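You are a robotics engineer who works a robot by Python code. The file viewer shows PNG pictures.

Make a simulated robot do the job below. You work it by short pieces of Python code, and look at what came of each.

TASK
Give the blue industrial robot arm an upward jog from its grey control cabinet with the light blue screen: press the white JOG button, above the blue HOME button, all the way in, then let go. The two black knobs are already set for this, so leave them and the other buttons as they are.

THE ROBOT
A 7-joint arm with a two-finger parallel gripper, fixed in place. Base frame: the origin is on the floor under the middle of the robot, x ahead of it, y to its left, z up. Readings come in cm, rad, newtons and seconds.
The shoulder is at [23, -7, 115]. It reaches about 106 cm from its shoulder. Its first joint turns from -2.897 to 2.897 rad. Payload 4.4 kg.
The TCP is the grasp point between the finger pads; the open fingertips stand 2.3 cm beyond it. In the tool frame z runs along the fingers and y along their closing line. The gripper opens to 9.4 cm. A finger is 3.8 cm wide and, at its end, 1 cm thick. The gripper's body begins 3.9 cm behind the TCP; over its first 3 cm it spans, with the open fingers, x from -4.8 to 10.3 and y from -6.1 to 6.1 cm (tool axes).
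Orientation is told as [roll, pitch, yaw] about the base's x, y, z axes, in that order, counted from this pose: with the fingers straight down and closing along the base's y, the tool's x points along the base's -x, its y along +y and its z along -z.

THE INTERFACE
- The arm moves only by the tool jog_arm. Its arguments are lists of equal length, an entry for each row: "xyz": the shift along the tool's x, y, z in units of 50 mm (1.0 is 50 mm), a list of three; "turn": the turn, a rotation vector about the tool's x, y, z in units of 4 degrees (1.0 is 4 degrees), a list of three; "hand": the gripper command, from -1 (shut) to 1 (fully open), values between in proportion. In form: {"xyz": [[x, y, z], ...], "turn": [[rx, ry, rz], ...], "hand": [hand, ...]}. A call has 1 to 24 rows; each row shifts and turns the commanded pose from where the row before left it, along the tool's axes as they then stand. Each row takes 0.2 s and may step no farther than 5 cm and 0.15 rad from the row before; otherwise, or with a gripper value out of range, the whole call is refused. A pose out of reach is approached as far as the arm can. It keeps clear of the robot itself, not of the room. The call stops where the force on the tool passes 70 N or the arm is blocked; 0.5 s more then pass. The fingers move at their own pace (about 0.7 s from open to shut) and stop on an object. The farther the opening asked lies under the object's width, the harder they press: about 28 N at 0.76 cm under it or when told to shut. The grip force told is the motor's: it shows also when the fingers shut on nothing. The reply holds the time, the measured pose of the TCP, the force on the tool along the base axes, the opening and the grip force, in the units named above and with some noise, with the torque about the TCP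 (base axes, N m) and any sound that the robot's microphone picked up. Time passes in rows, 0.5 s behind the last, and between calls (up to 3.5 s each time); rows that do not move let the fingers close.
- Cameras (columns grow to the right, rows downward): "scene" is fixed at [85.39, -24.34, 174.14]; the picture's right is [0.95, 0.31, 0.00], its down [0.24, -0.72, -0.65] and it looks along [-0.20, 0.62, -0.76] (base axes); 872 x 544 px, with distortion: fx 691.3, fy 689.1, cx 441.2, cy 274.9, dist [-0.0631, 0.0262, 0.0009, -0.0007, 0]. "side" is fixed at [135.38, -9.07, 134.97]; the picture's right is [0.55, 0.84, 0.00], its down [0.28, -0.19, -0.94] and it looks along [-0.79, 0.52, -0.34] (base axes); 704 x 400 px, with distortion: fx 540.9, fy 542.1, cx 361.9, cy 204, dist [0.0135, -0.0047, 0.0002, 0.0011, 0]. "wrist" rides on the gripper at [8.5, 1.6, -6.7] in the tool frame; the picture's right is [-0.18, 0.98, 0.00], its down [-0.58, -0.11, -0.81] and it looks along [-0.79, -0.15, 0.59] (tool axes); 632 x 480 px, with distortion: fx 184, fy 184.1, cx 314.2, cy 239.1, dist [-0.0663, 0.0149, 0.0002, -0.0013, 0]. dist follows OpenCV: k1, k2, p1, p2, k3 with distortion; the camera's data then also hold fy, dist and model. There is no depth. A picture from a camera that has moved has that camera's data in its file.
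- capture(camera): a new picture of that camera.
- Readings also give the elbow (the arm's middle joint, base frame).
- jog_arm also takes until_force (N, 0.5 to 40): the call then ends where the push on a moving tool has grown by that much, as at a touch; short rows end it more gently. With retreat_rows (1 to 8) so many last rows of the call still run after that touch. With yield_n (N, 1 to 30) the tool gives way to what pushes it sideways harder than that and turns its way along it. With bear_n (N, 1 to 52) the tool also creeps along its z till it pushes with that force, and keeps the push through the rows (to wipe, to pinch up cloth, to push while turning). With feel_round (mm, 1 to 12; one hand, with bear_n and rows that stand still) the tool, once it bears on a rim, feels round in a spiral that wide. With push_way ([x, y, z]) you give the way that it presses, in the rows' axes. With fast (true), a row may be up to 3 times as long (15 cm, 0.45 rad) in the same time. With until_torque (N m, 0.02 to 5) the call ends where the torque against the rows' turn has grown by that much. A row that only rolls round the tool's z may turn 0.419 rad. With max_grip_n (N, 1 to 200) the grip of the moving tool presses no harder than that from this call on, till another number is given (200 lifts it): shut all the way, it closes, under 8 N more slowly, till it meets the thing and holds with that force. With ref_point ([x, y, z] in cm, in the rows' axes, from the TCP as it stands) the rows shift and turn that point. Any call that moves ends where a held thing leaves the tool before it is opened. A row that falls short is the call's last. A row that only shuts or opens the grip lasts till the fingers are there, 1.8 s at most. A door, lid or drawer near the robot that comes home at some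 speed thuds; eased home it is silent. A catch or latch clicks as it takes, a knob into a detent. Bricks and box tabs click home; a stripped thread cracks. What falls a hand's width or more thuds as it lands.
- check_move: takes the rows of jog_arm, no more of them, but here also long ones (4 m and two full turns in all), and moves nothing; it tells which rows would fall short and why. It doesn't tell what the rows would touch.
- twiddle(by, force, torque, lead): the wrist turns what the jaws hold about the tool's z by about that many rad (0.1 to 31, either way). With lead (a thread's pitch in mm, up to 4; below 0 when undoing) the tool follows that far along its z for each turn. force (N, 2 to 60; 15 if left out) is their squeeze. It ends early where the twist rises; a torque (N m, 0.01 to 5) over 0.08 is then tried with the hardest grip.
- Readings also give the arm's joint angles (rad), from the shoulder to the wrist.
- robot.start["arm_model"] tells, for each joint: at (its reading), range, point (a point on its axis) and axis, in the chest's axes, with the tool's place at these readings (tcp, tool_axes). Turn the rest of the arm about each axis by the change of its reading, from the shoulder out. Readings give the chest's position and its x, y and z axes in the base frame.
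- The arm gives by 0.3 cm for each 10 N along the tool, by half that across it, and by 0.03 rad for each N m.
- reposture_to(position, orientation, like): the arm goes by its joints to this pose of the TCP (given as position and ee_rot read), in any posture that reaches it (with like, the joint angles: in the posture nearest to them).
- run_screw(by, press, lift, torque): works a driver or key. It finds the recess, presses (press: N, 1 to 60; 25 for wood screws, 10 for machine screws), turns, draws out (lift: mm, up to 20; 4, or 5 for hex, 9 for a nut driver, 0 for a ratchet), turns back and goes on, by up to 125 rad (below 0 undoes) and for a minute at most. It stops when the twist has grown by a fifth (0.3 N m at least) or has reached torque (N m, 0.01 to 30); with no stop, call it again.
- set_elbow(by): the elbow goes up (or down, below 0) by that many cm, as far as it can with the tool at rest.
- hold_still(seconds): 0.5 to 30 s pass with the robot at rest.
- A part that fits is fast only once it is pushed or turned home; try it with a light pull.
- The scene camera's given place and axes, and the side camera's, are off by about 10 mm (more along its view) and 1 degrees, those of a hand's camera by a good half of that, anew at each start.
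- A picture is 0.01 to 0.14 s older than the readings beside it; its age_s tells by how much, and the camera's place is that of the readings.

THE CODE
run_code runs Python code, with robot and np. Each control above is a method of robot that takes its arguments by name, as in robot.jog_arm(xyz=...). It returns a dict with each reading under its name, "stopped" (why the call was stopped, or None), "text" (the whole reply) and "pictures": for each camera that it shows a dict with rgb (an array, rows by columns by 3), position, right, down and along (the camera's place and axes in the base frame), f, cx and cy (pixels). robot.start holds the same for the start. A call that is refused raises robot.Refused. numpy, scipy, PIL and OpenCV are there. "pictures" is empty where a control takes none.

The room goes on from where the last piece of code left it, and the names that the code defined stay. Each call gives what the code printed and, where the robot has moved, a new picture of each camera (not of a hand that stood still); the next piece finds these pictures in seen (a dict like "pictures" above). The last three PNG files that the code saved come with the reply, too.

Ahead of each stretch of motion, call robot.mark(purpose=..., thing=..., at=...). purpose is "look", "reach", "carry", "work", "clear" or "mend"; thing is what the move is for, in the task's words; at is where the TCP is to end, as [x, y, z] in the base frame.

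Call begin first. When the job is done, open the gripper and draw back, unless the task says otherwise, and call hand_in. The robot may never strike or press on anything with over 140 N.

Request:
begin()

```text
The code runs in /workdir/runs/start0.
time_s: 0.0
position: [33.68, 27.37, 117.49]
ee_rot: [-0.001, -0.001, -0.001]
ft_force: [0.3, -0.4, 0.4]
torque: [-0.06, 0.0, 0.0]
grip_width: 9.39
grip_force: 0.2
joint angles: [-1.232, -0.009, 0.042, 2.367, 0.0, 0.784, 1.274]
elbow: [23.96, -3.52, 161.62]
chest position: [23.06, -0.05, 114.98]
chest axes: [[1.0, -0.0002, -0.0009], [0.0002, 1.0, -0.0001], [0.0009, 0.0001, 1.0]]
at 0 s; pictures: scene, wrist, side
```

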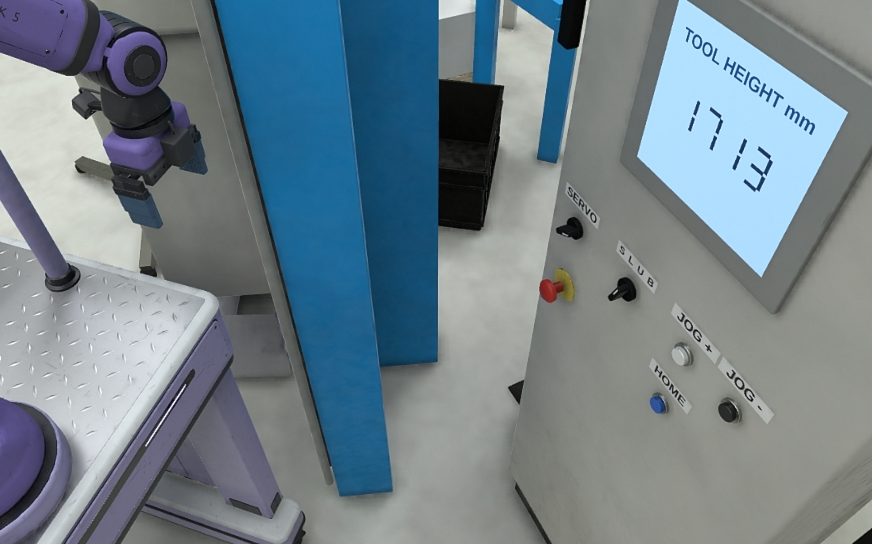

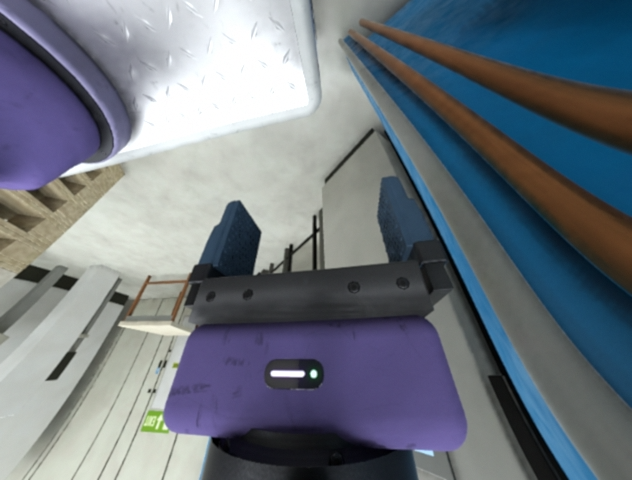

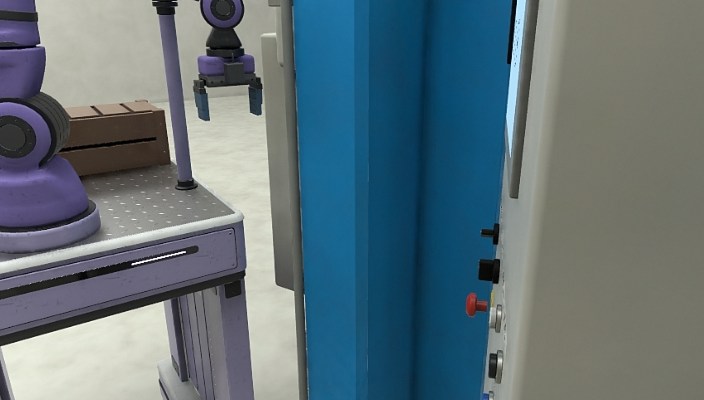

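```python
import cv2
from PIL import Image
S=robot.start
print(S.keys())
print(S['arm_model'])
for k,p in S['pictures'].items():
    print(k,{a:b for a,b in p.items() if a!='rgb'})
def crop(p,box,s,name):
    im=Image.fromarray(np.array(p['rgb'],dtype=np.uint8)).crop(box)
    im=im.resize((im.width*s,im.height*s),Image.BICUBIC); im.save(name)
crop(S['pictures']['scene'],(520,170,800,450),4,'a.png')
crop(S['pictures']['side'],(440,200,560,400),6,'b.png')
```

```text
dict_keys(['stopped', 'text', 'time_s', 'position', 'ee_rot', 'ft_force', 'torque', 'grip_width', 'grip_force', 'joint angles', 'elbow', 'chest position', 'chest axes', 'pictures', 'arm_model'])
{'at': [-1.23203, -0.0089, 0.04224, 2.36702, 0.00052, 0.7833, 1.27392], 'range': [[-2.86234, 2.86234], [-1.46608, 2.05949], [-2.56563, 2.56563], [0.03491, 2.56563], [-2.86234, 2.86234], [-2.00713, 2.00713], [-3.00197, 3.00197]], 'point': [[-0.09, -7.01, -15.95], [-0.1, -7.02, 0.05], [-0.15, -7.13, 14.04], [0.94, -3.41, 46.73], [4.55, 8.36, 40.31], [10.37, 27.34, 20.39], [10.38, 27.34, 13.39]], 'axis': [[0.0009, 0.0001, -1.0], [-0.9432, 0.3323, -0.0008], [-0.0038, -0.0085, 1.0], [-0.9564, 0.2922, -0.0012], [0.2071, 0.6749, -0.7083], [-0.9562, 0.2926, -0.0008], [0.0009, 0.0002, -1.0]], 'slides': [False, False, False, False, False, False, False], 'tcp': [10.39, 27.34, 2.69], 'tool_axes': [[-1.0, 0.0001, -0.0009], [0.0001, 1.0, 0.0002], [0.0009, 0.0002, -1.0]]}
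scene {'position': array([ 85.39, -24.34, 174.14]), 'right': array([0.9508, 0.3097, 0.    ]), 'down': array([ 0.2352, -0.722 , -0.6507]), 'along': array([-0.2015,  0.6187, -0.7593]), 'f': 691.3, 'cx': 441.2, 'cy': 274.9, 'fy': 689.1, 'dist': array([-0.0631,  0.0262,  0.0009, -0.0007,  0.    ]), 'model': 'radial', 'age_s': 0.068}
wrist {'position': array([ 25.18,  29.01, 124.2 ]), 'right': array([ 1.842e-01,  9.828e-01, -6.000e-04]), 'down': array([ 0.5824, -0.1086,  0.8056]), 'along': array([ 0.7918, -0.1489, -0.5924]), 'f': 184.0, 'cx': 314.2, 'cy': 239.1, 'fy': 184.1, 'dist': array([-0.0663,  0.0149,  0.0002, -0.0013,  0.    ]), 'model': 'radial', 'age_s': 0.053}
side {'position': array([135.38,  -9.07, 134.97]), 'right': array([0.5494, 0.8356, 0.    ]), 'down': array([ 0.2842, -0.1869, -0.9404]), 'along': array([-0.7858,  0.5166, -0.3401]), 'f': 540.9, 'cx': 361.9, 'cy': 204.0, 'fy': 542.1, 'dist': array([ 0.0135, -0.0047,  0.0002,  0.0011,  0.    ]), 'model': 'radial', 'age_s': 0.059}
at 0 s; pictures: a.png, b.png
```

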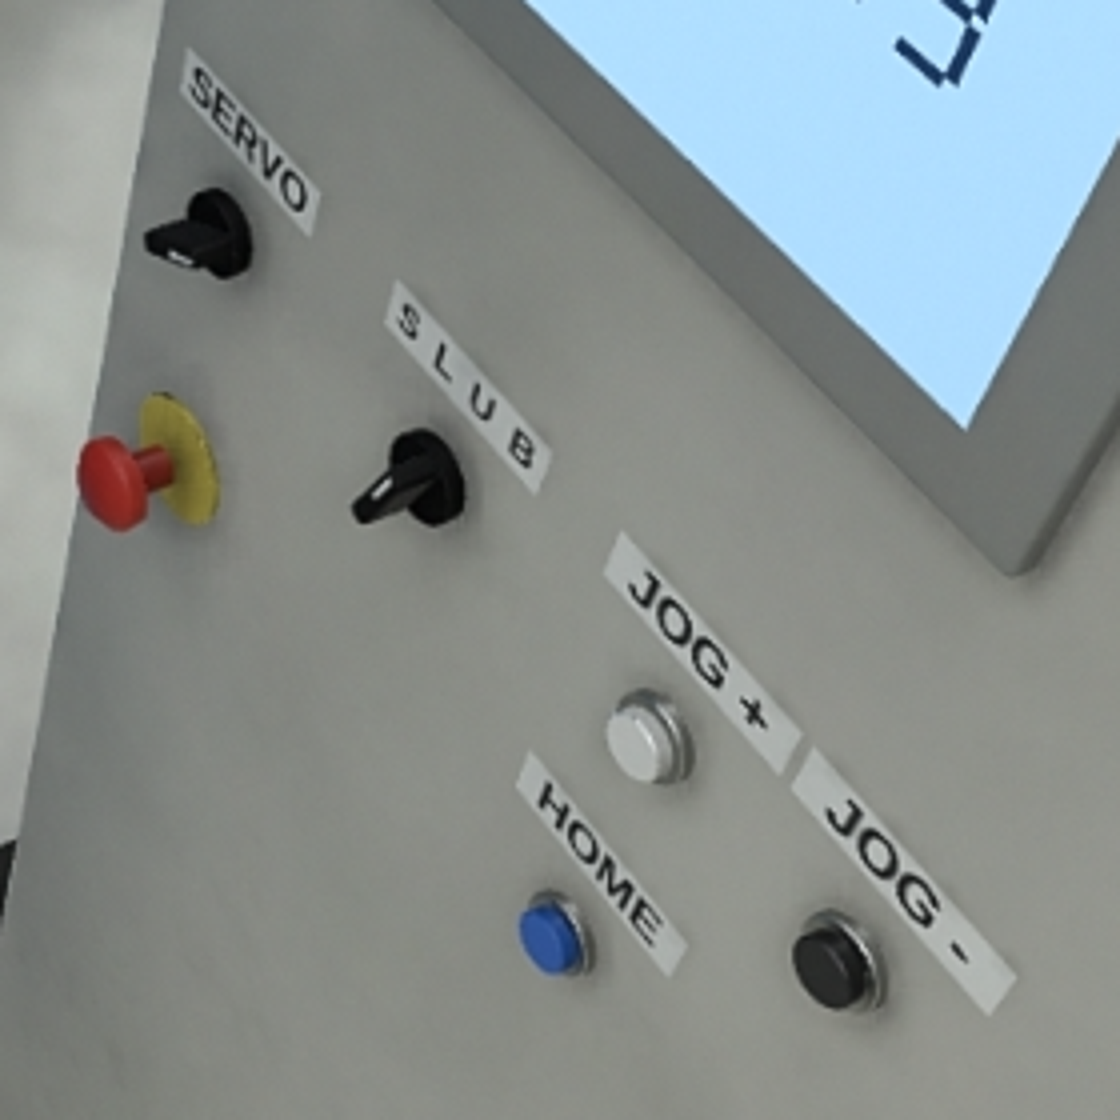

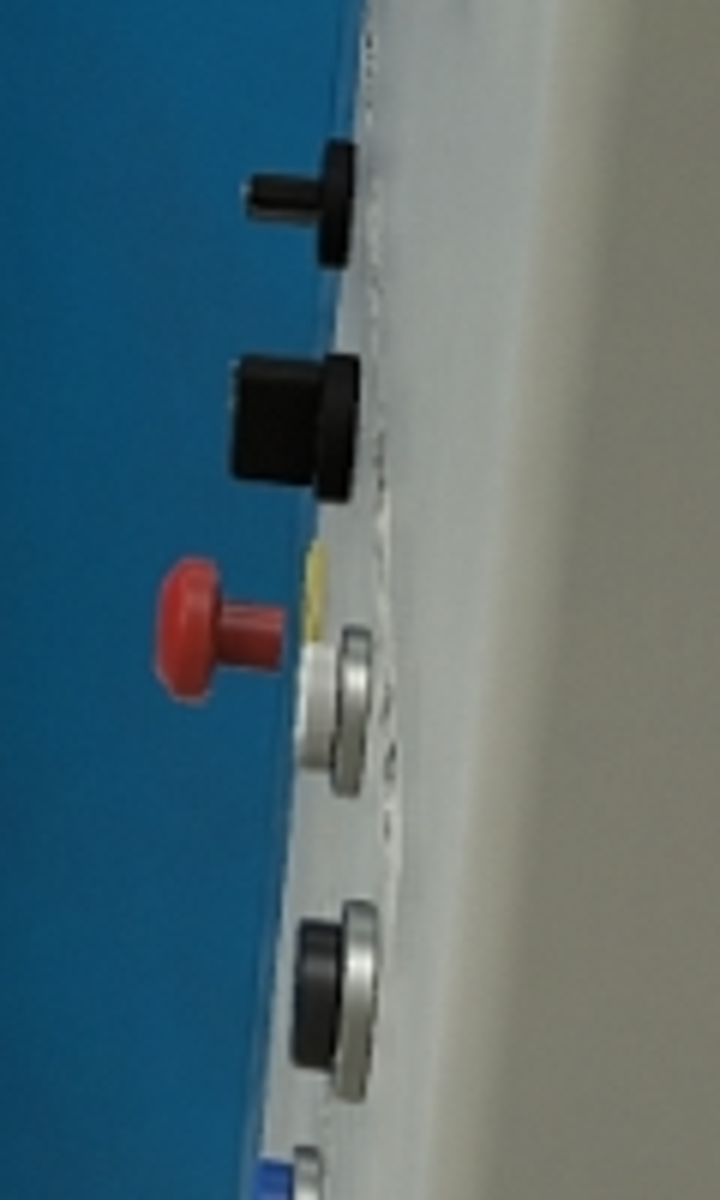

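```python
def ray(p,uv):
    K=np.array([[p['f'],0,p['cx']],[0,p.get('fy',p['f']),p['cy']],[0,0,1]])
    n=cv2.undistortPointsIter(np.array([[uv]],float),K,np.array(p['dist']),None,None,(3,100,1e-9))[0,0]
    d=n[0]*np.array(p['right'])+n[1]*np.array(p['down'])+np.array(p['along'])
    return np.array(p['position'],float),d/np.linalg.norm(d)
def proj(p,X):
    K=np.array([[p['f'],0,p['cx']],[0,p.get('fy',p['f']),p['cy']],[0,0,1]])
    X=np.atleast_2d(X)-np.array(p['position'])
    C=X@np.array([p['right'],p['down'],p['along']]).T
    return cv2.projectPoints(C.astype(float),np.zeros(3),np.zeros(3),K,np.array(p['dist']))[0][:,0]
def tri(rs):
    A=np.zeros((3,3));b=np.zeros(3)
    for o,d in rs:
        M=np.eye(3)-np.outer(d,d);A+=M;b+=M@o
    X=np.linalg.solve(A,b)
    return X,[np.linalg.norm(np.cross(X-o,d)) for o,d in rs]
def onz(p,uv,z):
    o,d=ray(p,uv);return o+d*(z-o[2])/d[2]
np.set_printoptions(precision=3,suppress=True)
sc,sd,wr=[S['pictures'][k] for k in ('scene','side','wrist')]
ca=lambda x,y:(520+(x+.5)/4-.5,170+(y+.5)/4-.5)
cb=lambda x,y:(440+(x+.5)/6-.5,200+(y+.5)/6-.5)
pts={'white':(ca(633,746),cb(299,706)),'black':(ca(820,968),cb(297,992)),'red':(ca(101,486),cb(157,628)),'servo':(ca(170,253),cb(247,197)),'slub':(ca(376,497),cb(232,418))}
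for k,(a,b) in pts.items(): print(k,tri([ray(sc,a),ray(sd,b)]))
# screen edges -> horizontal direction
def hdir(p,a,b):
    n=np.cross(ray(p,a)[1],ray(p,b)[1]);d=np.cross(n,[0,0,1]);return d/np.linalg.norm(d)
print(hdir(sc,(637.5,156),(761.3,277)),hdir(sc,(690,0),(848,113)),hdir(sc,ca(622,531),ca(1017,978)),hdir(sc,(515,483),(551,543)))
for uv in [(340,496),(393,491),(438,361),(381,366),(515,483),(330,484)]: print(uv,onz(sc,uv,0))
print('tcp proj',proj(sc,S['position']),proj(sd,S['position']))
crop(sc,(60,60,260,260),5,'a.png');crop(sd,(170,20,290,140),8,'b.png')
```

```text
white (array([ 98.941,  31.47 , 102.059]), [np.float64(0.5567015086050388), np.float64(0.5567015086050392)])
black (array([105.095,  25.082, 102.093]), [np.float64(0.5572226576139035), np.float64(0.5572226576139079)])
red (array([79.681, 47.368, 89.209]), [np.float64(0.5082391031855491), np.float64(0.5082391031855604)])
servo (array([ 80.626,  48.427, 101.924]), [np.float64(0.5880214374870876), np.float64(0.5880214374871056)])
slub (array([ 89.572,  39.092, 101.996]), [np.float64(0.5163038861527243), np.float64(0.5163038861526957)])
[-0.693  0.721  0.   ] [-0.683  0.73   0.   ] [-0.693  0.721  0.   ] [-0.702  0.712  0.   ]
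(340, 496) [37.68  36.723  0.   ]
(393, 491) [50.372 42.354  0.   ]
(438, 361) [48.831 84.827  0.   ]
(381, 366) [33.224 77.859  0.   ]
(515, 483) [80.312 54.409  0.   ]
(330, 484) [33.846 38.953  0.   ]
tcp proj [[175.483 174.09 ]] [[230.509 104.134]]
at 0 s; pictures: a.png, b.png
```

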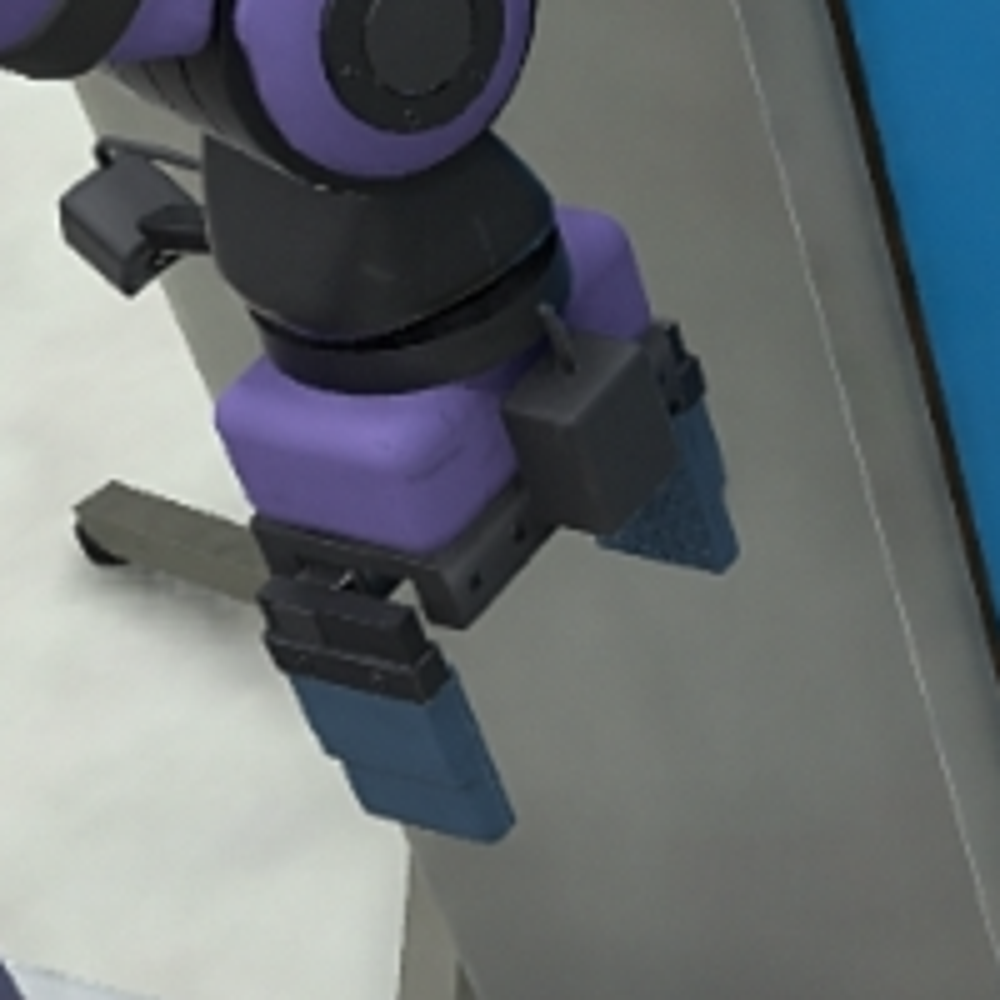

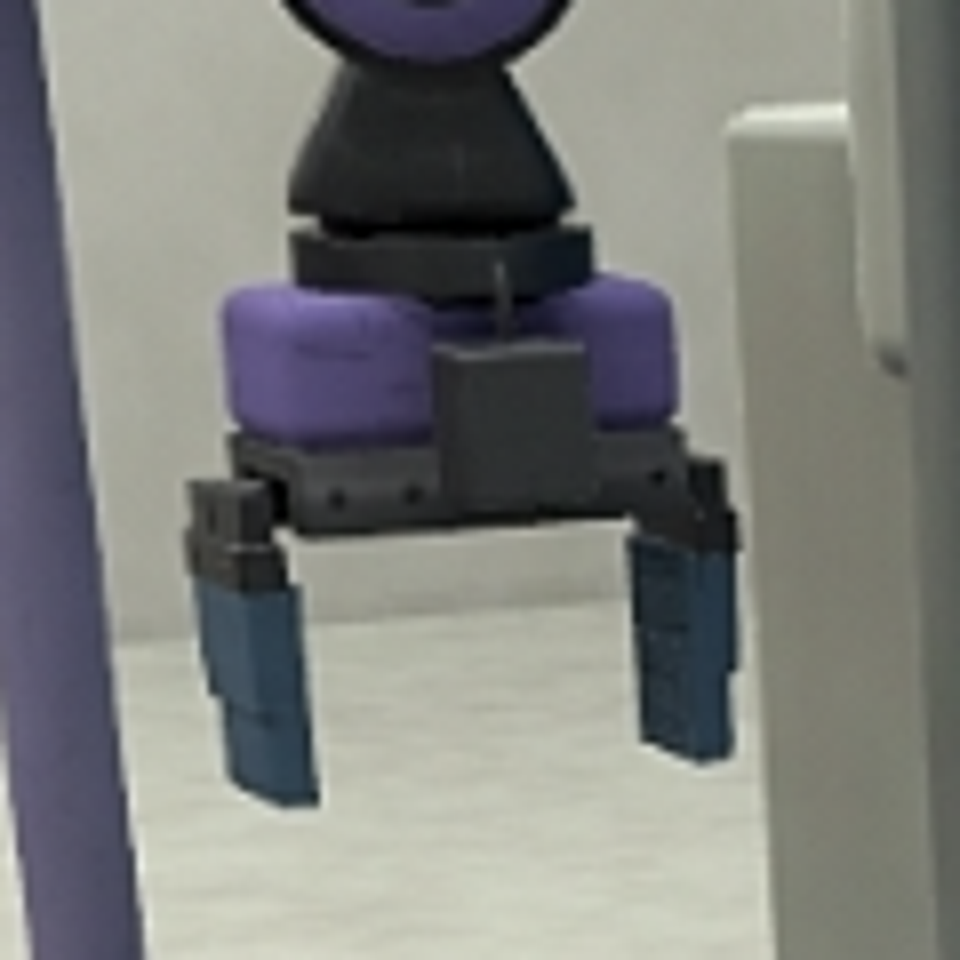

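```python
from scipy.spatial.transform import Rotation as Rot, Slerp
def vedge(obs):
    A=[];b=[]
    for p,uv in obs:
        o,d=ray(p,uv);n=np.array([-d[1],d[0]]);n/=np.linalg.norm(n);A.append(n);b.append(n@o[:2])
    return np.linalg.lstsq(np.array(A),np.array(b),rcond=None)[0]
print('post left',vedge([(sc,(215,0)),(sc,(278,250)),(sd,(294,20)),(sd,(304,380))]))
print('post right',vedge([(sc,(340,0)),(sc,(366,250)),(sd,(369,20)),(sd,(368,380))]))
print('conduit',vedge([(sc,(195,0)),(sc,(262,250)),(sd,(281,20)),(sd,(296,380))]))
print('pole',vedge([(sc,(62,275)),(sd,(185,184))]))
R0=np.diag([-1.,1,-1])
def Rof(r): return Rot.from_euler('xyz',r['ee_rot']).as_matrix()@R0
def rows(P,Rs):
    xyz=[];turn=[]
    for i in range(1,len(P)):
        xyz.append((Rs[i-1].T@(P[i]-P[i-1])/5).tolist())
        turn.append((Rot.from_matrix(Rs[i-1].T@Rs[i]).as_rotvec()/np.radians(4)).tolist())
    return xyz,turn
n=np.array([0.721,0.693,0]);n/=np.linalg.norm(n)
B=np.array([98.94,31.47,102.06])
xt=np.array([0,0,-1.]);Rg=np.column_stack([xt,np.cross(n,xt),n])
p0=np.array(S['position']);pg=B-n*(2.3+9)
N=24
u=np.linspace(0,1,N+1)
v=np.minimum(1,np.minimum(u[1:]-.5/N,1-u[1:]+.5/N)/0.17);s=np.r_[0,np.cumsum(v)]/v.sum()
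c1=p0+np.array([14,-12,0]);c2=pg-n*14
tt=np.linspace(0,1,500)[:,None]
C=(1-tt)**3*p0+3*(1-tt)**2*tt*c1+3*(1-tt)*tt**2*c2+tt**3*pg
L=np.r_[0,np.cumsum(np.linalg.norm(np.diff(C,axis=0),axis=1))]
P=np.array([np.interp(s*L[-1],L,C[:,k]) for k in range(3)]).T
Rs=Slerp([0,1],Rot.from_matrix([Rof(S),Rg]))(s).as_matrix()
xyz,turn=rows(P,Rs);hand=np.clip(1-2*np.arange(1,N+1)/8,-1,1).tolist()
box=np.array([[x,y,z] for x in(-4.8,10.3) for y in(-6.5,6.5) for z in(-12,-3.9)]+[[x,y,2.3] for x in(-2,2) for y in(-6,6)])
for p,R in zip(P,Rs):
    W=p+box@R.T;print(p,'max y pt',W[W[:,1].argmax()])
print(max(np.linalg.norm(xyz,axis=1))*5,max(np.linalg.norm(turn,axis=1))*np.radians(4))
print(robot.check_move(xyz=xyz,turn=turn,hand=hand)['text'])
```

```text
post left [36.901 39.506]
post right [47.28  50.483]
conduit [35.244 37.871]
pole [ 5.915 24.135]
[ 33.68  27.37 117.49] max y pt [ 23.375  33.892 129.473]
[ 33.975  27.121 117.488] max y pt [ 38.718  33.623 121.454]
[ 34.882  26.4   117.455] max y pt [ 39.441  32.909 121.621]
[ 36.454  25.286 117.324] max y pt [ 40.695  31.797 121.81 ]
[ 38.75   23.896 117.002] max y pt [ 42.522  30.389 121.912]
[ 41.524  22.499 116.467] max y pt [ 44.717  28.943 121.832]
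[ 44.366  21.312 115.801] max y pt [ 46.119  27.733 114.803]
[ 47.254  20.308 115.034] max y pt [ 48.874  26.805 114.356]
[ 50.172  19.467 114.19 ] max y pt [ 51.634  26.026 113.824]
[ 53.111  18.774 113.288] max y pt [ 54.391  25.38  113.222]
[ 56.066  18.216 112.34 ] max y pt [ 57.14   24.856 112.561]
[ 59.03   17.788 111.359] max y pt [ 59.878  24.446 111.852]
[ 62.003  17.484 110.355] max y pt [ 62.603  24.146 111.101]
[ 64.981  17.305 109.336] max y pt [ 65.316  23.954 110.318]
[ 67.961  17.252 108.313] max y pt [ 68.015  23.875 109.508]
[ 70.943  17.332 107.293] max y pt [ 70.701  23.913 108.68 ]
[ 73.923  17.555 106.289] max y pt [ 73.374  24.08  107.843]
[ 76.896  17.937 105.314] max y pt [ 76.03   24.392 107.01 ]
[ 79.854  18.503 104.387] max y pt [ 78.664  24.874 106.2  ]
[ 82.784  19.292 103.536] max y pt [ 81.265  25.567 105.437]
[ 85.656  20.362 102.804] max y pt [ 83.805  26.527 104.767]
[ 88.026  21.568 102.328] max y pt [ 85.89   27.631 104.32 ]
[ 89.619  22.638 102.118] max y pt [ 87.281  28.623 104.119]
[ 90.51   23.376 102.064] max y pt [ 88.051  29.312 104.065]
[ 90.793  23.639 102.06 ] max y pt [ 88.293  29.559 104.06 ]
3.1521691256816715 0.08586680399958158
would fall short: row 9 (row 9: joint 4 at its end (1 is at the shoulder); short by 1.0 cm and 0.035 rad; another posture of the arm reaches the last pose)
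at 0 s; pictures: scene, wrist, side
```

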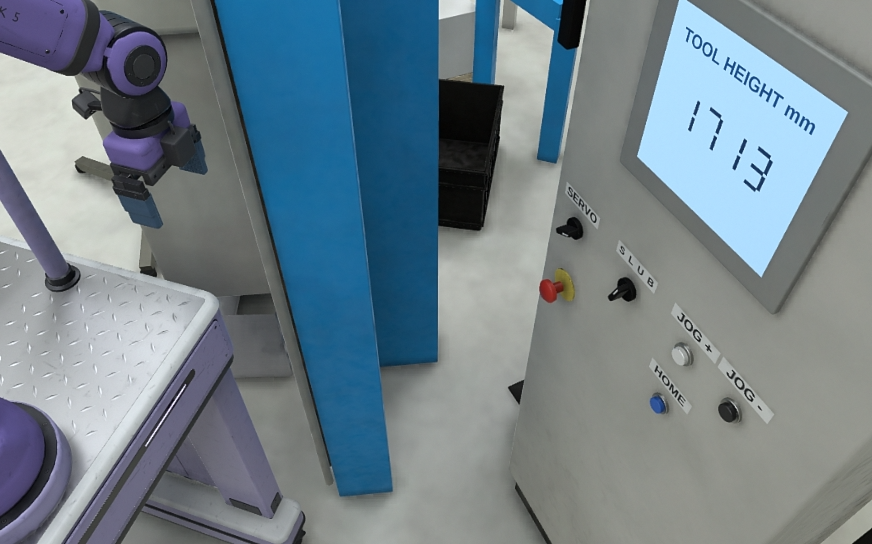

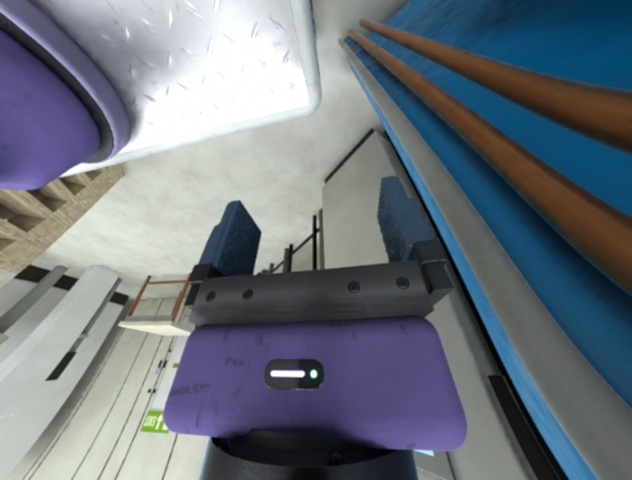

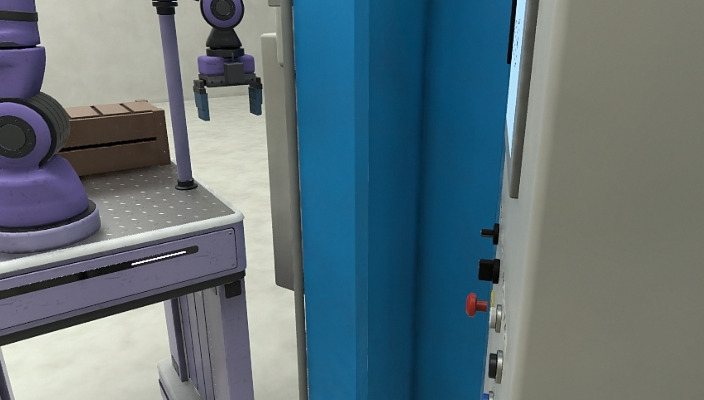

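```python
c1=p0+np.array([16,-7,0]);c2=pg-n*10+np.array([-4,0,0])
C=(1-tt)**3*p0+3*(1-tt)**2*tt*c1+3*(1-tt)*tt**2*c2+tt**3*pg
L=np.r_[0,np.cumsum(np.linalg.norm(np.diff(C,axis=0),axis=1))]
P=np.array([np.interp(s*L[-1],L,C[:,k]) for k in range(3)]).T
w=np.clip((s-0.15)/0.85,0,1);sr=0.6*(3*w**2-2*w**3)+0.4*w**1.4
Rs=Slerp([0,1],Rot.from_matrix([Rof(S),Rg]))(np.clip(sr,0,1)).as_matrix()
xyz,turn=rows(P,Rs)
for p,R in zip(P,Rs):
    W=p+box@R.T;print(p,'max y pt',W[W[:,1].argmax()],round(np.linalg.norm(p-17.7*R[:,2]-[23,-7,115]),1))
print(max(np.linalg.norm(xyz,axis=1))*5,max(np.linalg.norm(turn,axis=1))*np.radians(4))
print(robot.check_move(xyz=xyz,turn=turn,hand=hand)['text'])
```

```text
[ 33.68  27.37 117.49] max y pt [ 23.375  33.892 129.473] 41.3
[ 34.024  27.221 117.488] max y pt [ 23.718  33.743 129.471] 41.2
[ 35.06   26.788 117.454] max y pt [ 24.755  33.311 129.437] 41.2
[ 36.801  26.111 117.32 ] max y pt [ 26.495  32.633 129.303] 41.1
[ 39.254  25.246 116.998] max y pt [ 28.949  31.769 128.981] 41.1
[ 42.126  24.346 116.467] max y pt [ 31.821  30.868 128.45 ] 41.4
[ 45.001  23.546 115.808] max y pt [ 49.676  30.051 119.849] 41.7
[ 47.876  22.837 115.052] max y pt [ 52.255  29.348 119.403] 41.7
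[ 50.749  22.209 114.219] max y pt [ 54.682  28.711 118.99 ] 41.6
[ 53.62   21.659 113.326] max y pt [ 56.961  28.118 118.582] 41.4
[ 56.49   21.183 112.387] max y pt [ 58.247  27.6   111.377] 41.0
[ 59.358  20.779 111.413] max y pt [ 60.933  27.296 110.831] 40.6
[ 62.228  20.45  110.413] max y pt [ 63.555  27.046 110.273] 40.3
[ 65.099  20.196 109.396] max y pt [ 66.114  26.842 109.692] 40.2
[ 67.973  20.023 108.372] max y pt [ 68.618  26.684 109.076] 40.4
[ 70.853  19.937 107.351] max y pt [ 71.08   26.577 108.418] 41.1
[ 73.738  19.948 106.343] max y pt [ 73.517  26.532 107.717] 42.4
[ 76.63   20.072 105.362] max y pt [ 75.949  26.569 106.979] 44.3
[ 79.528  20.33  104.428] max y pt [ 78.396  26.717 106.222] 46.7
[ 82.43   20.755 103.568] max y pt [ 80.873  27.018 105.477] 49.6
[ 85.323  21.397 102.825] max y pt [ 83.387  27.533 104.798] 52.8
[ 87.775  22.182 102.338] max y pt [ 85.56   28.214 104.335] 55.7
[ 89.483  22.918 102.121] max y pt [ 87.098  28.884 104.122] 57.8
[ 90.472  23.447 102.064] max y pt [ 87.999  29.378 104.065] 59.0
[ 90.793  23.639 102.06 ] max y pt [ 88.293  29.559 104.06 ] 59.4
3.0564073629795443 0.13436574514186295
every row is in reach
at 0 s; pictures: scene, wrist, side
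```

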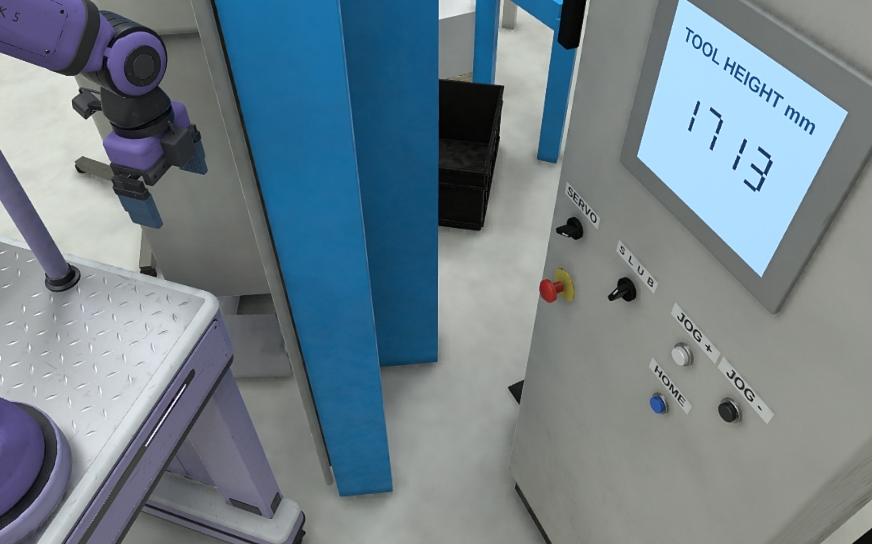

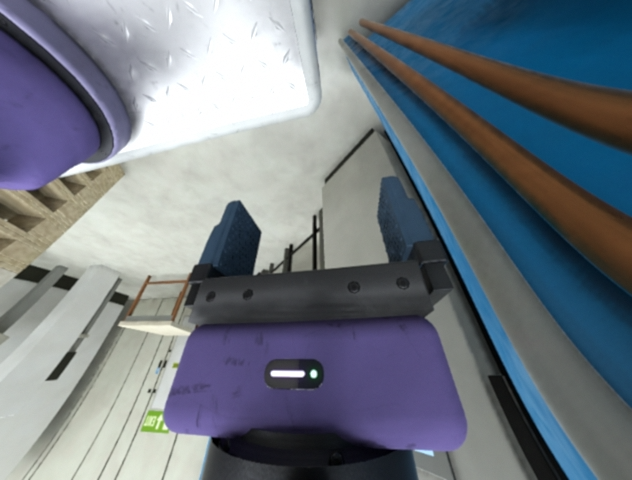

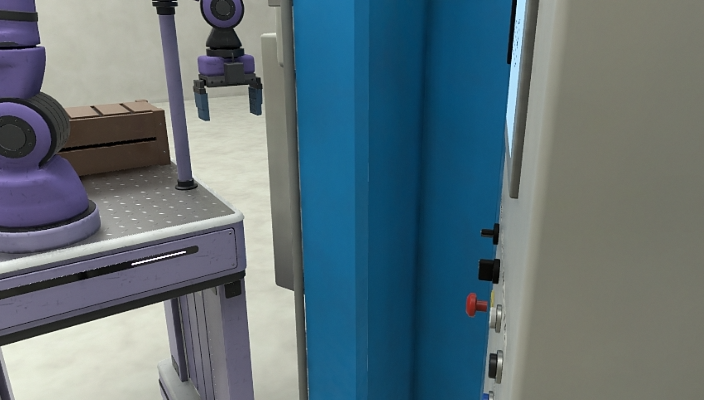

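```python
robot.mark(purpose="reach",thing="white JOG button",at=pg.tolist())
r1=robot.jog_arm(xyz=xyz,turn=turn,hand=hand)
print(r1['text'])
```

```text
time_s: 5.8
position: [90.53, 23.6, 102.26]
ee_rot: [2.227, -1.569, -1.466]
ft_force: [0.7, 0.6, 0.5]
torque: [0.01, -0.03, 0.03]
grip_width: 0.0
grip_force: 22.4
joint angles: [-0.677, 0.991, -0.459, 1.873, -0.33, -1.389, 0.464]
elbow: [56.08, 17.26, 137.36]
joints allow a turn about the tool's z of: [5.061, -3.84]
chest position: [23.17, -0.06, 114.87]
chest axes: [[1.0, 0.0, -0.0015], [0.0, 1.0, -0.0003], [0.0015, 0.0003, 1.0]]
at 6 s; pictures: scene, wrist, side
```

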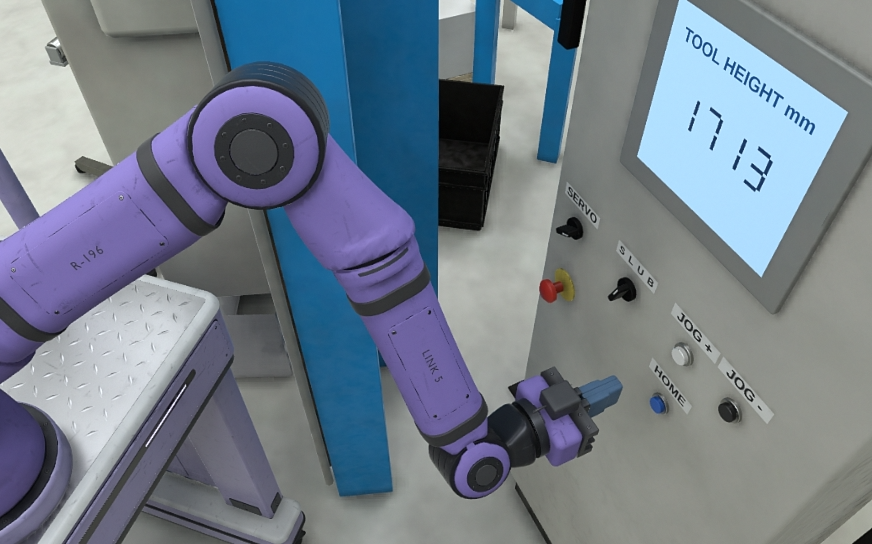

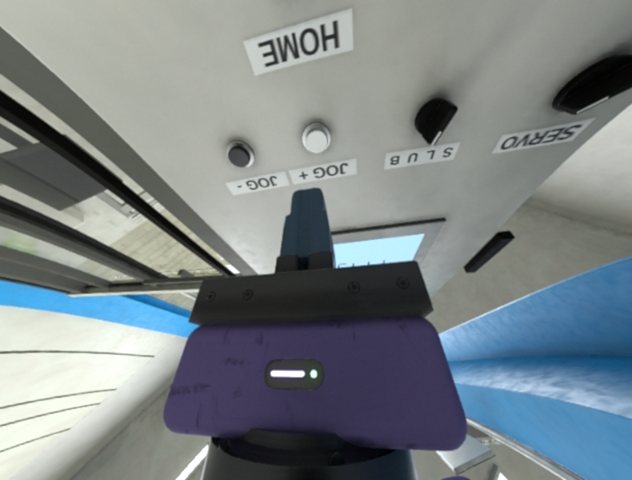

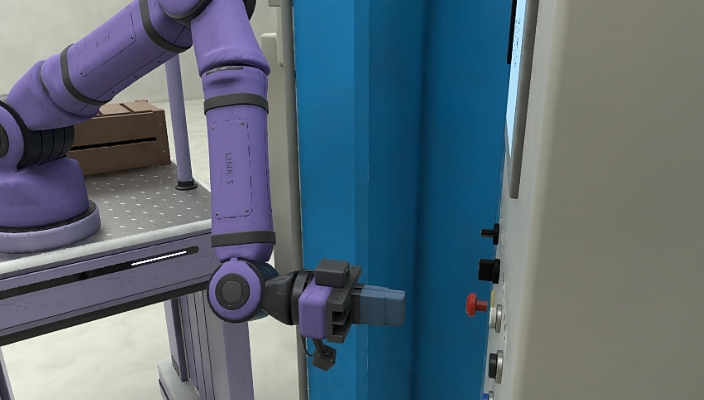

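```python
c=robot.capture(camera='wrist');print(c['text'])
sc1,sd1,wr1=seen['scene'],seen['side'],c['pictures']['wrist']
print({a:b for a,b in wr1.items() if a!='rgb'})
crop(sc1,(570,330,710,430),8,'a.png');crop(sd1,(350,270,520,350),8,'b.png');crop(wr1,(270,110,360,230),9,'c.png')
```

```text
taken
{'position': array([84.58, 20.22, 93.64]), 'right': array([-0.68 ,  0.709,  0.185]), 'down': array([-0.507, -0.638,  0.58 ]), 'along': array([0.529, 0.301, 0.793]), 'f': 184.0, 'cx': 314.2, 'cy': 239.1, 'fy': 184.1, 'dist': array([-0.066,  0.015,  0.   , -0.001,  0.   ]), 'model': 'radial', 'age_s': 0.052}
at 6 s; pictures: a.png, b.png, c.png
```

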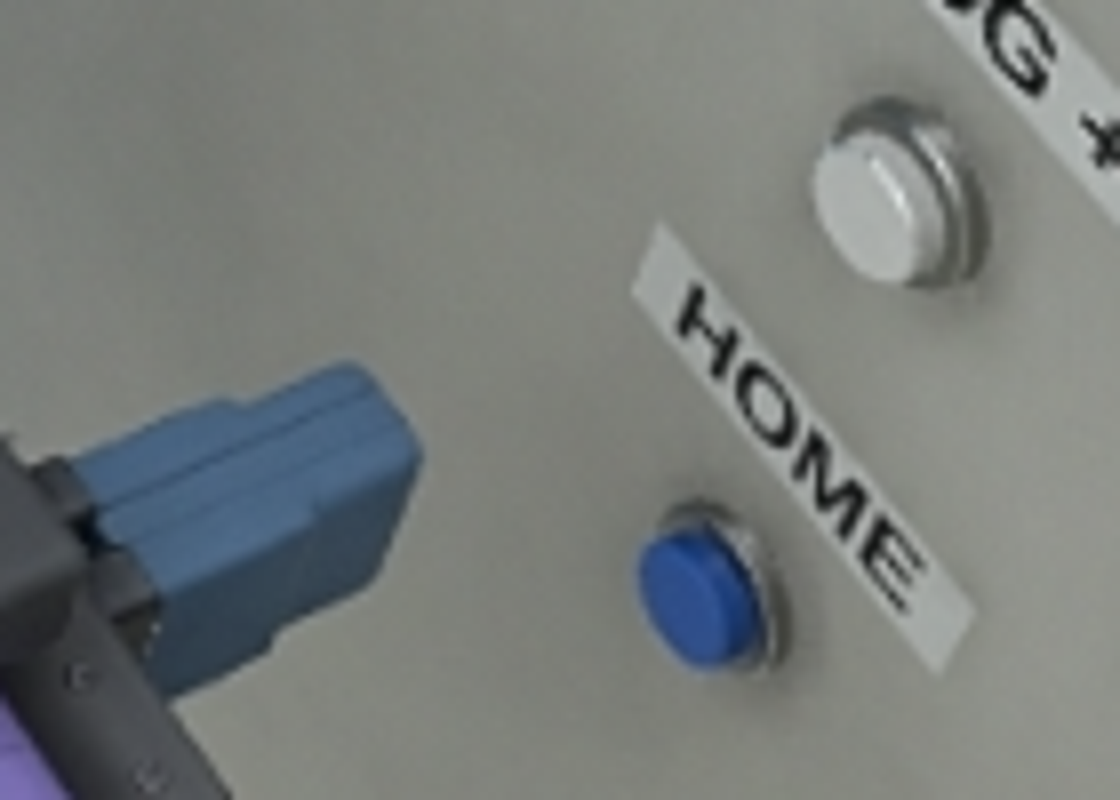

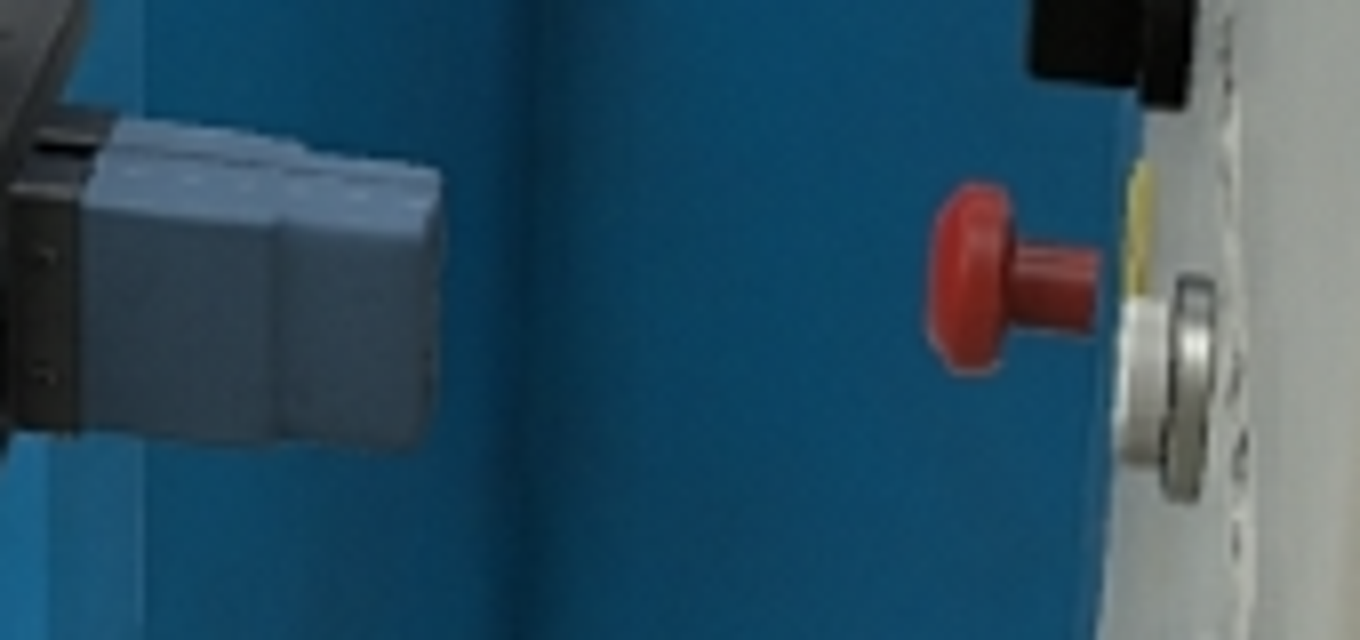

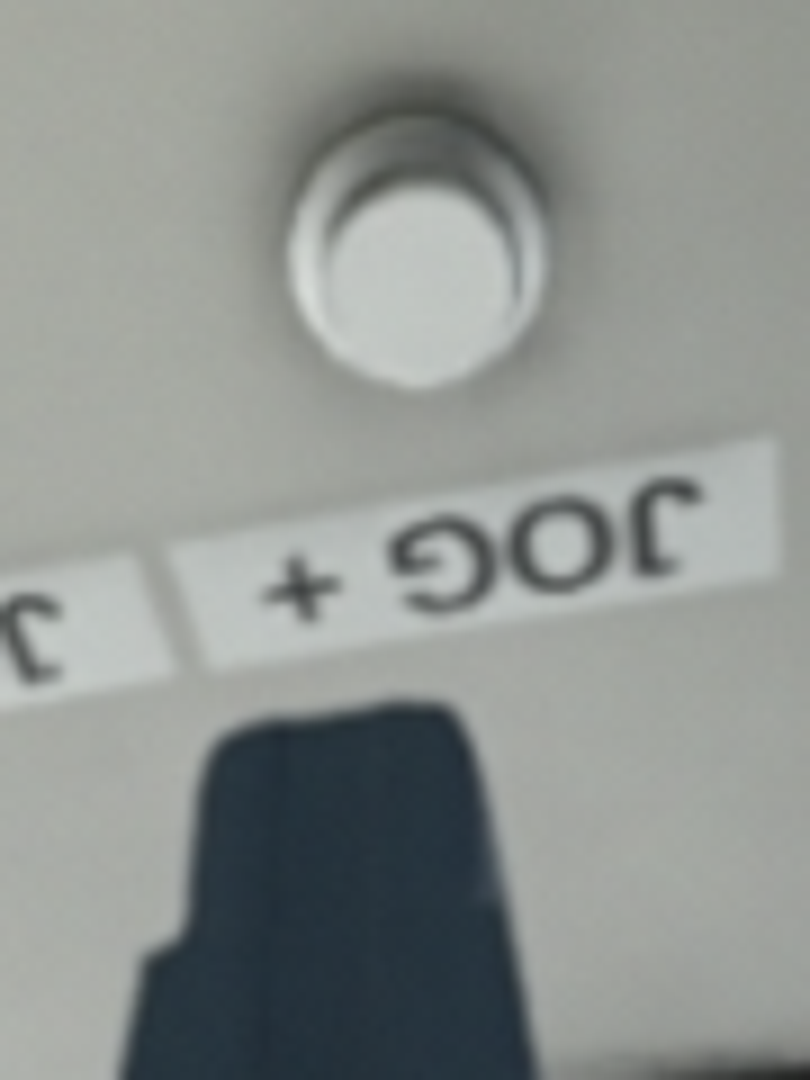

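```python
f=lambda x0,y0,s:(lambda x,y:(x0+(x+.5)/s-.5,y0+(y+.5)/s-.5))
A_,B_,C_=f(570,330,8),f(350,270,8),f(270,110,9)
R1=Rof(r1);p1=np.array(r1['position']);print(R1)
top,e=tri([ray(sc1,A_(391,403)),ray(sd1,B_(440,204))]);print('tip top mid',top,e,'true',p1+R1@[-1.9,0,2.3])
bot,e=tri([ray(sc1,A_(376,585)),ray(sd1,B_(428,453))]);print('tip bottom right',bot,e,'true',p1+R1@[1.9,-1,2.3])
bt,e=tri([ray(sc1,A_(864,214)),ray(sd1,B_(1118,381))]);print('button',bt,e)
print('button in tool',R1.T@(bt-top)+[-1.9,0,2.3],R1.T@(bt-bot)+[1.9,-1,2.3])
o,d=ray(wr1,C_(420,287));ot=R1.T@(o-p1);dt=R1.T@d;print(ot)
for z in(11,11.5,12):print('wrist ray',ot+dt*(z-ot[2])/dt[2])
o,d=ray(wr1,C_(335,710));dt=R1.T@d;print('tip in wrist',ot+dt*(2.3-ot[2])/dt[2])
print(hdir(wr1,(228,195),(582,140)), hdir(wr1,(244,41),(352,8)))
print(c.keys())
```

```text
[[-0.    -0.69   0.724]
 [ 0.002  0.724  0.69 ]
 [-1.     0.001  0.001]]
tip top mid [ 92.105  24.63  103.699] [np.float64(0.6389122488078534), np.float64(0.6389122488078385)] true [ 92.196  25.183 104.163]
tip bottom right [ 92.744  23.907 100.086] [np.float64(0.7687971267903707), np.float64(0.7687971267903692)] true [ 92.885  24.465 100.361]
button [ 98.916  31.462 102.044] [np.float64(0.5745417725108095), np.float64(0.5745417725107995)]
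button in tool [-0.235  0.248 11.942] [-0.046  0.218 11.982]
[ 8.615  1.644 -6.649]
wrist ray [ 0.35   0.366 11.   ]
wrist ray [ 0.116  0.329 11.5  ]
wrist ray [-0.118  0.293 12.   ]
tip in wrist [ 1.752 -0.059  2.3  ]
[-0.687  0.726  0.   ] [-0.442  0.897  0.   ]
dict_keys(['stopped', 'text', 'taken', 'pictures'])
at 6 s; pictures: none, as the robot has not moved
```

```python
Bt=p1+R1@np.array([-0.1,0.27,11.96]);print(Bt)
D=np.array([-0.1,0.27,8.6])
wv=np.array([1,2.2,3,3,2.4,1.5,0.7]);wv/=wv.sum()
robot.mark(purpose="reach",thing="white JOG button",at=(p1+R1@D).tolist())
r2=robot.jog_arm(xyz=[(D*k/5).tolist() for k in wv],turn=[[0,0,0]]*7,hand=[-1]*7)
print(r2['text']);R2=Rof(r2);p2=np.array(r2['position']);print(R2.T@(Bt-p2))
pp=r2['pictures'];print(pp.keys())
crop(pp['scene'],(620,310,740,410),8,'a.png');crop(pp['side'],(430,280,520,360),10,'b.png');crop(pp['wrist'],(250,130,370,250),7,'c.png')
```

```text
[ 99.005  32.043 102.373]
time_s: 7.8
position: [96.56, 29.85, 102.25]
ee_rot: [2.093, -1.567, -1.33]
ft_force: [1.0, -0.6, 0.2]
torque: [0.06, -0.01, -0.03]
grip_width: 0.0
grip_force: 22.1
joint angles: [-0.691, 1.066, -0.445, 1.627, -0.295, -1.211, 0.511]
elbow: [57.18, 18.92, 134.26]
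joints allow a turn about the tool's z of: [5.061, -4.189]
chest position: [23.18, -0.06, 114.87]
chest axes: [[1.0, 0.0, -0.0015], [0.0, 1.0, -0.0004], [0.0015, 0.0004, 1.0]]
[-0.118 -0.104  3.283]
dict_keys([])
Traceback (most recent call last):
  File "code8", line 9, in <module>
    crop(pp['scene'],(620,310,740,410),8,'a.png');crop(pp['side'],(430,280,520,360),10,'b.png');crop(pp['wrist'],(250,130,370,250),7,'c.png')
         ~~^^^^^^^^^
KeyError: 'scene'
at 8 s; pictures: scene, wrist, side
```

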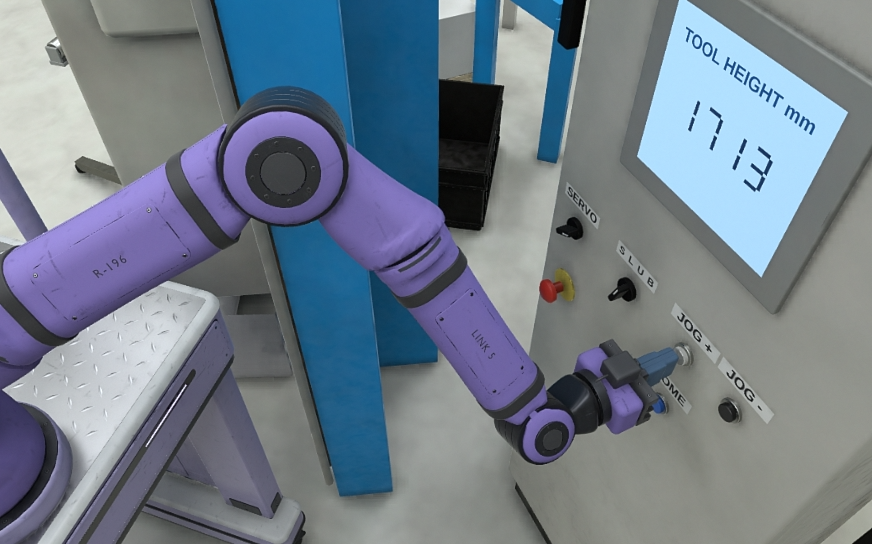

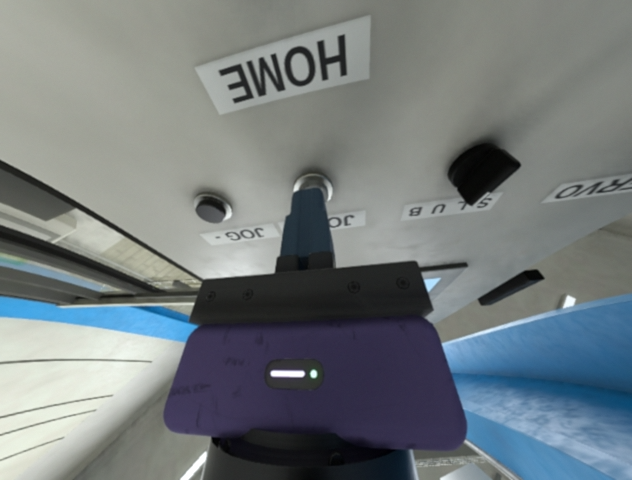

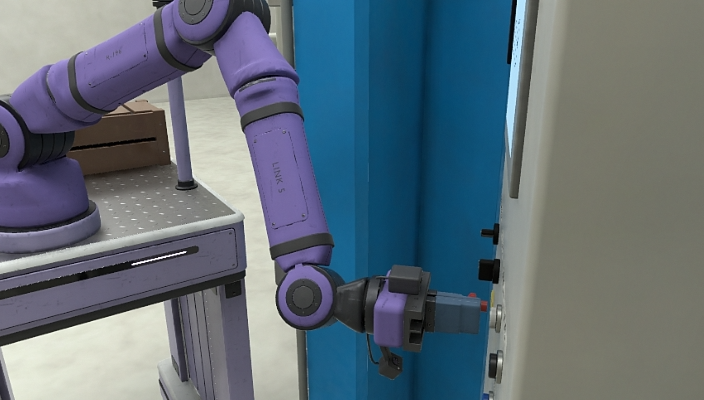

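```python
pp=seen
crop(pp['scene'],(620,310,740,410),8,'a.png');crop(pp['side'],(430,280,520,360),10,'b.png');crop(pp['wrist'],(250,130,370,250),7,'c.png')
```

```text
at 8 s; pictures: a.png, b.png, c.png
```

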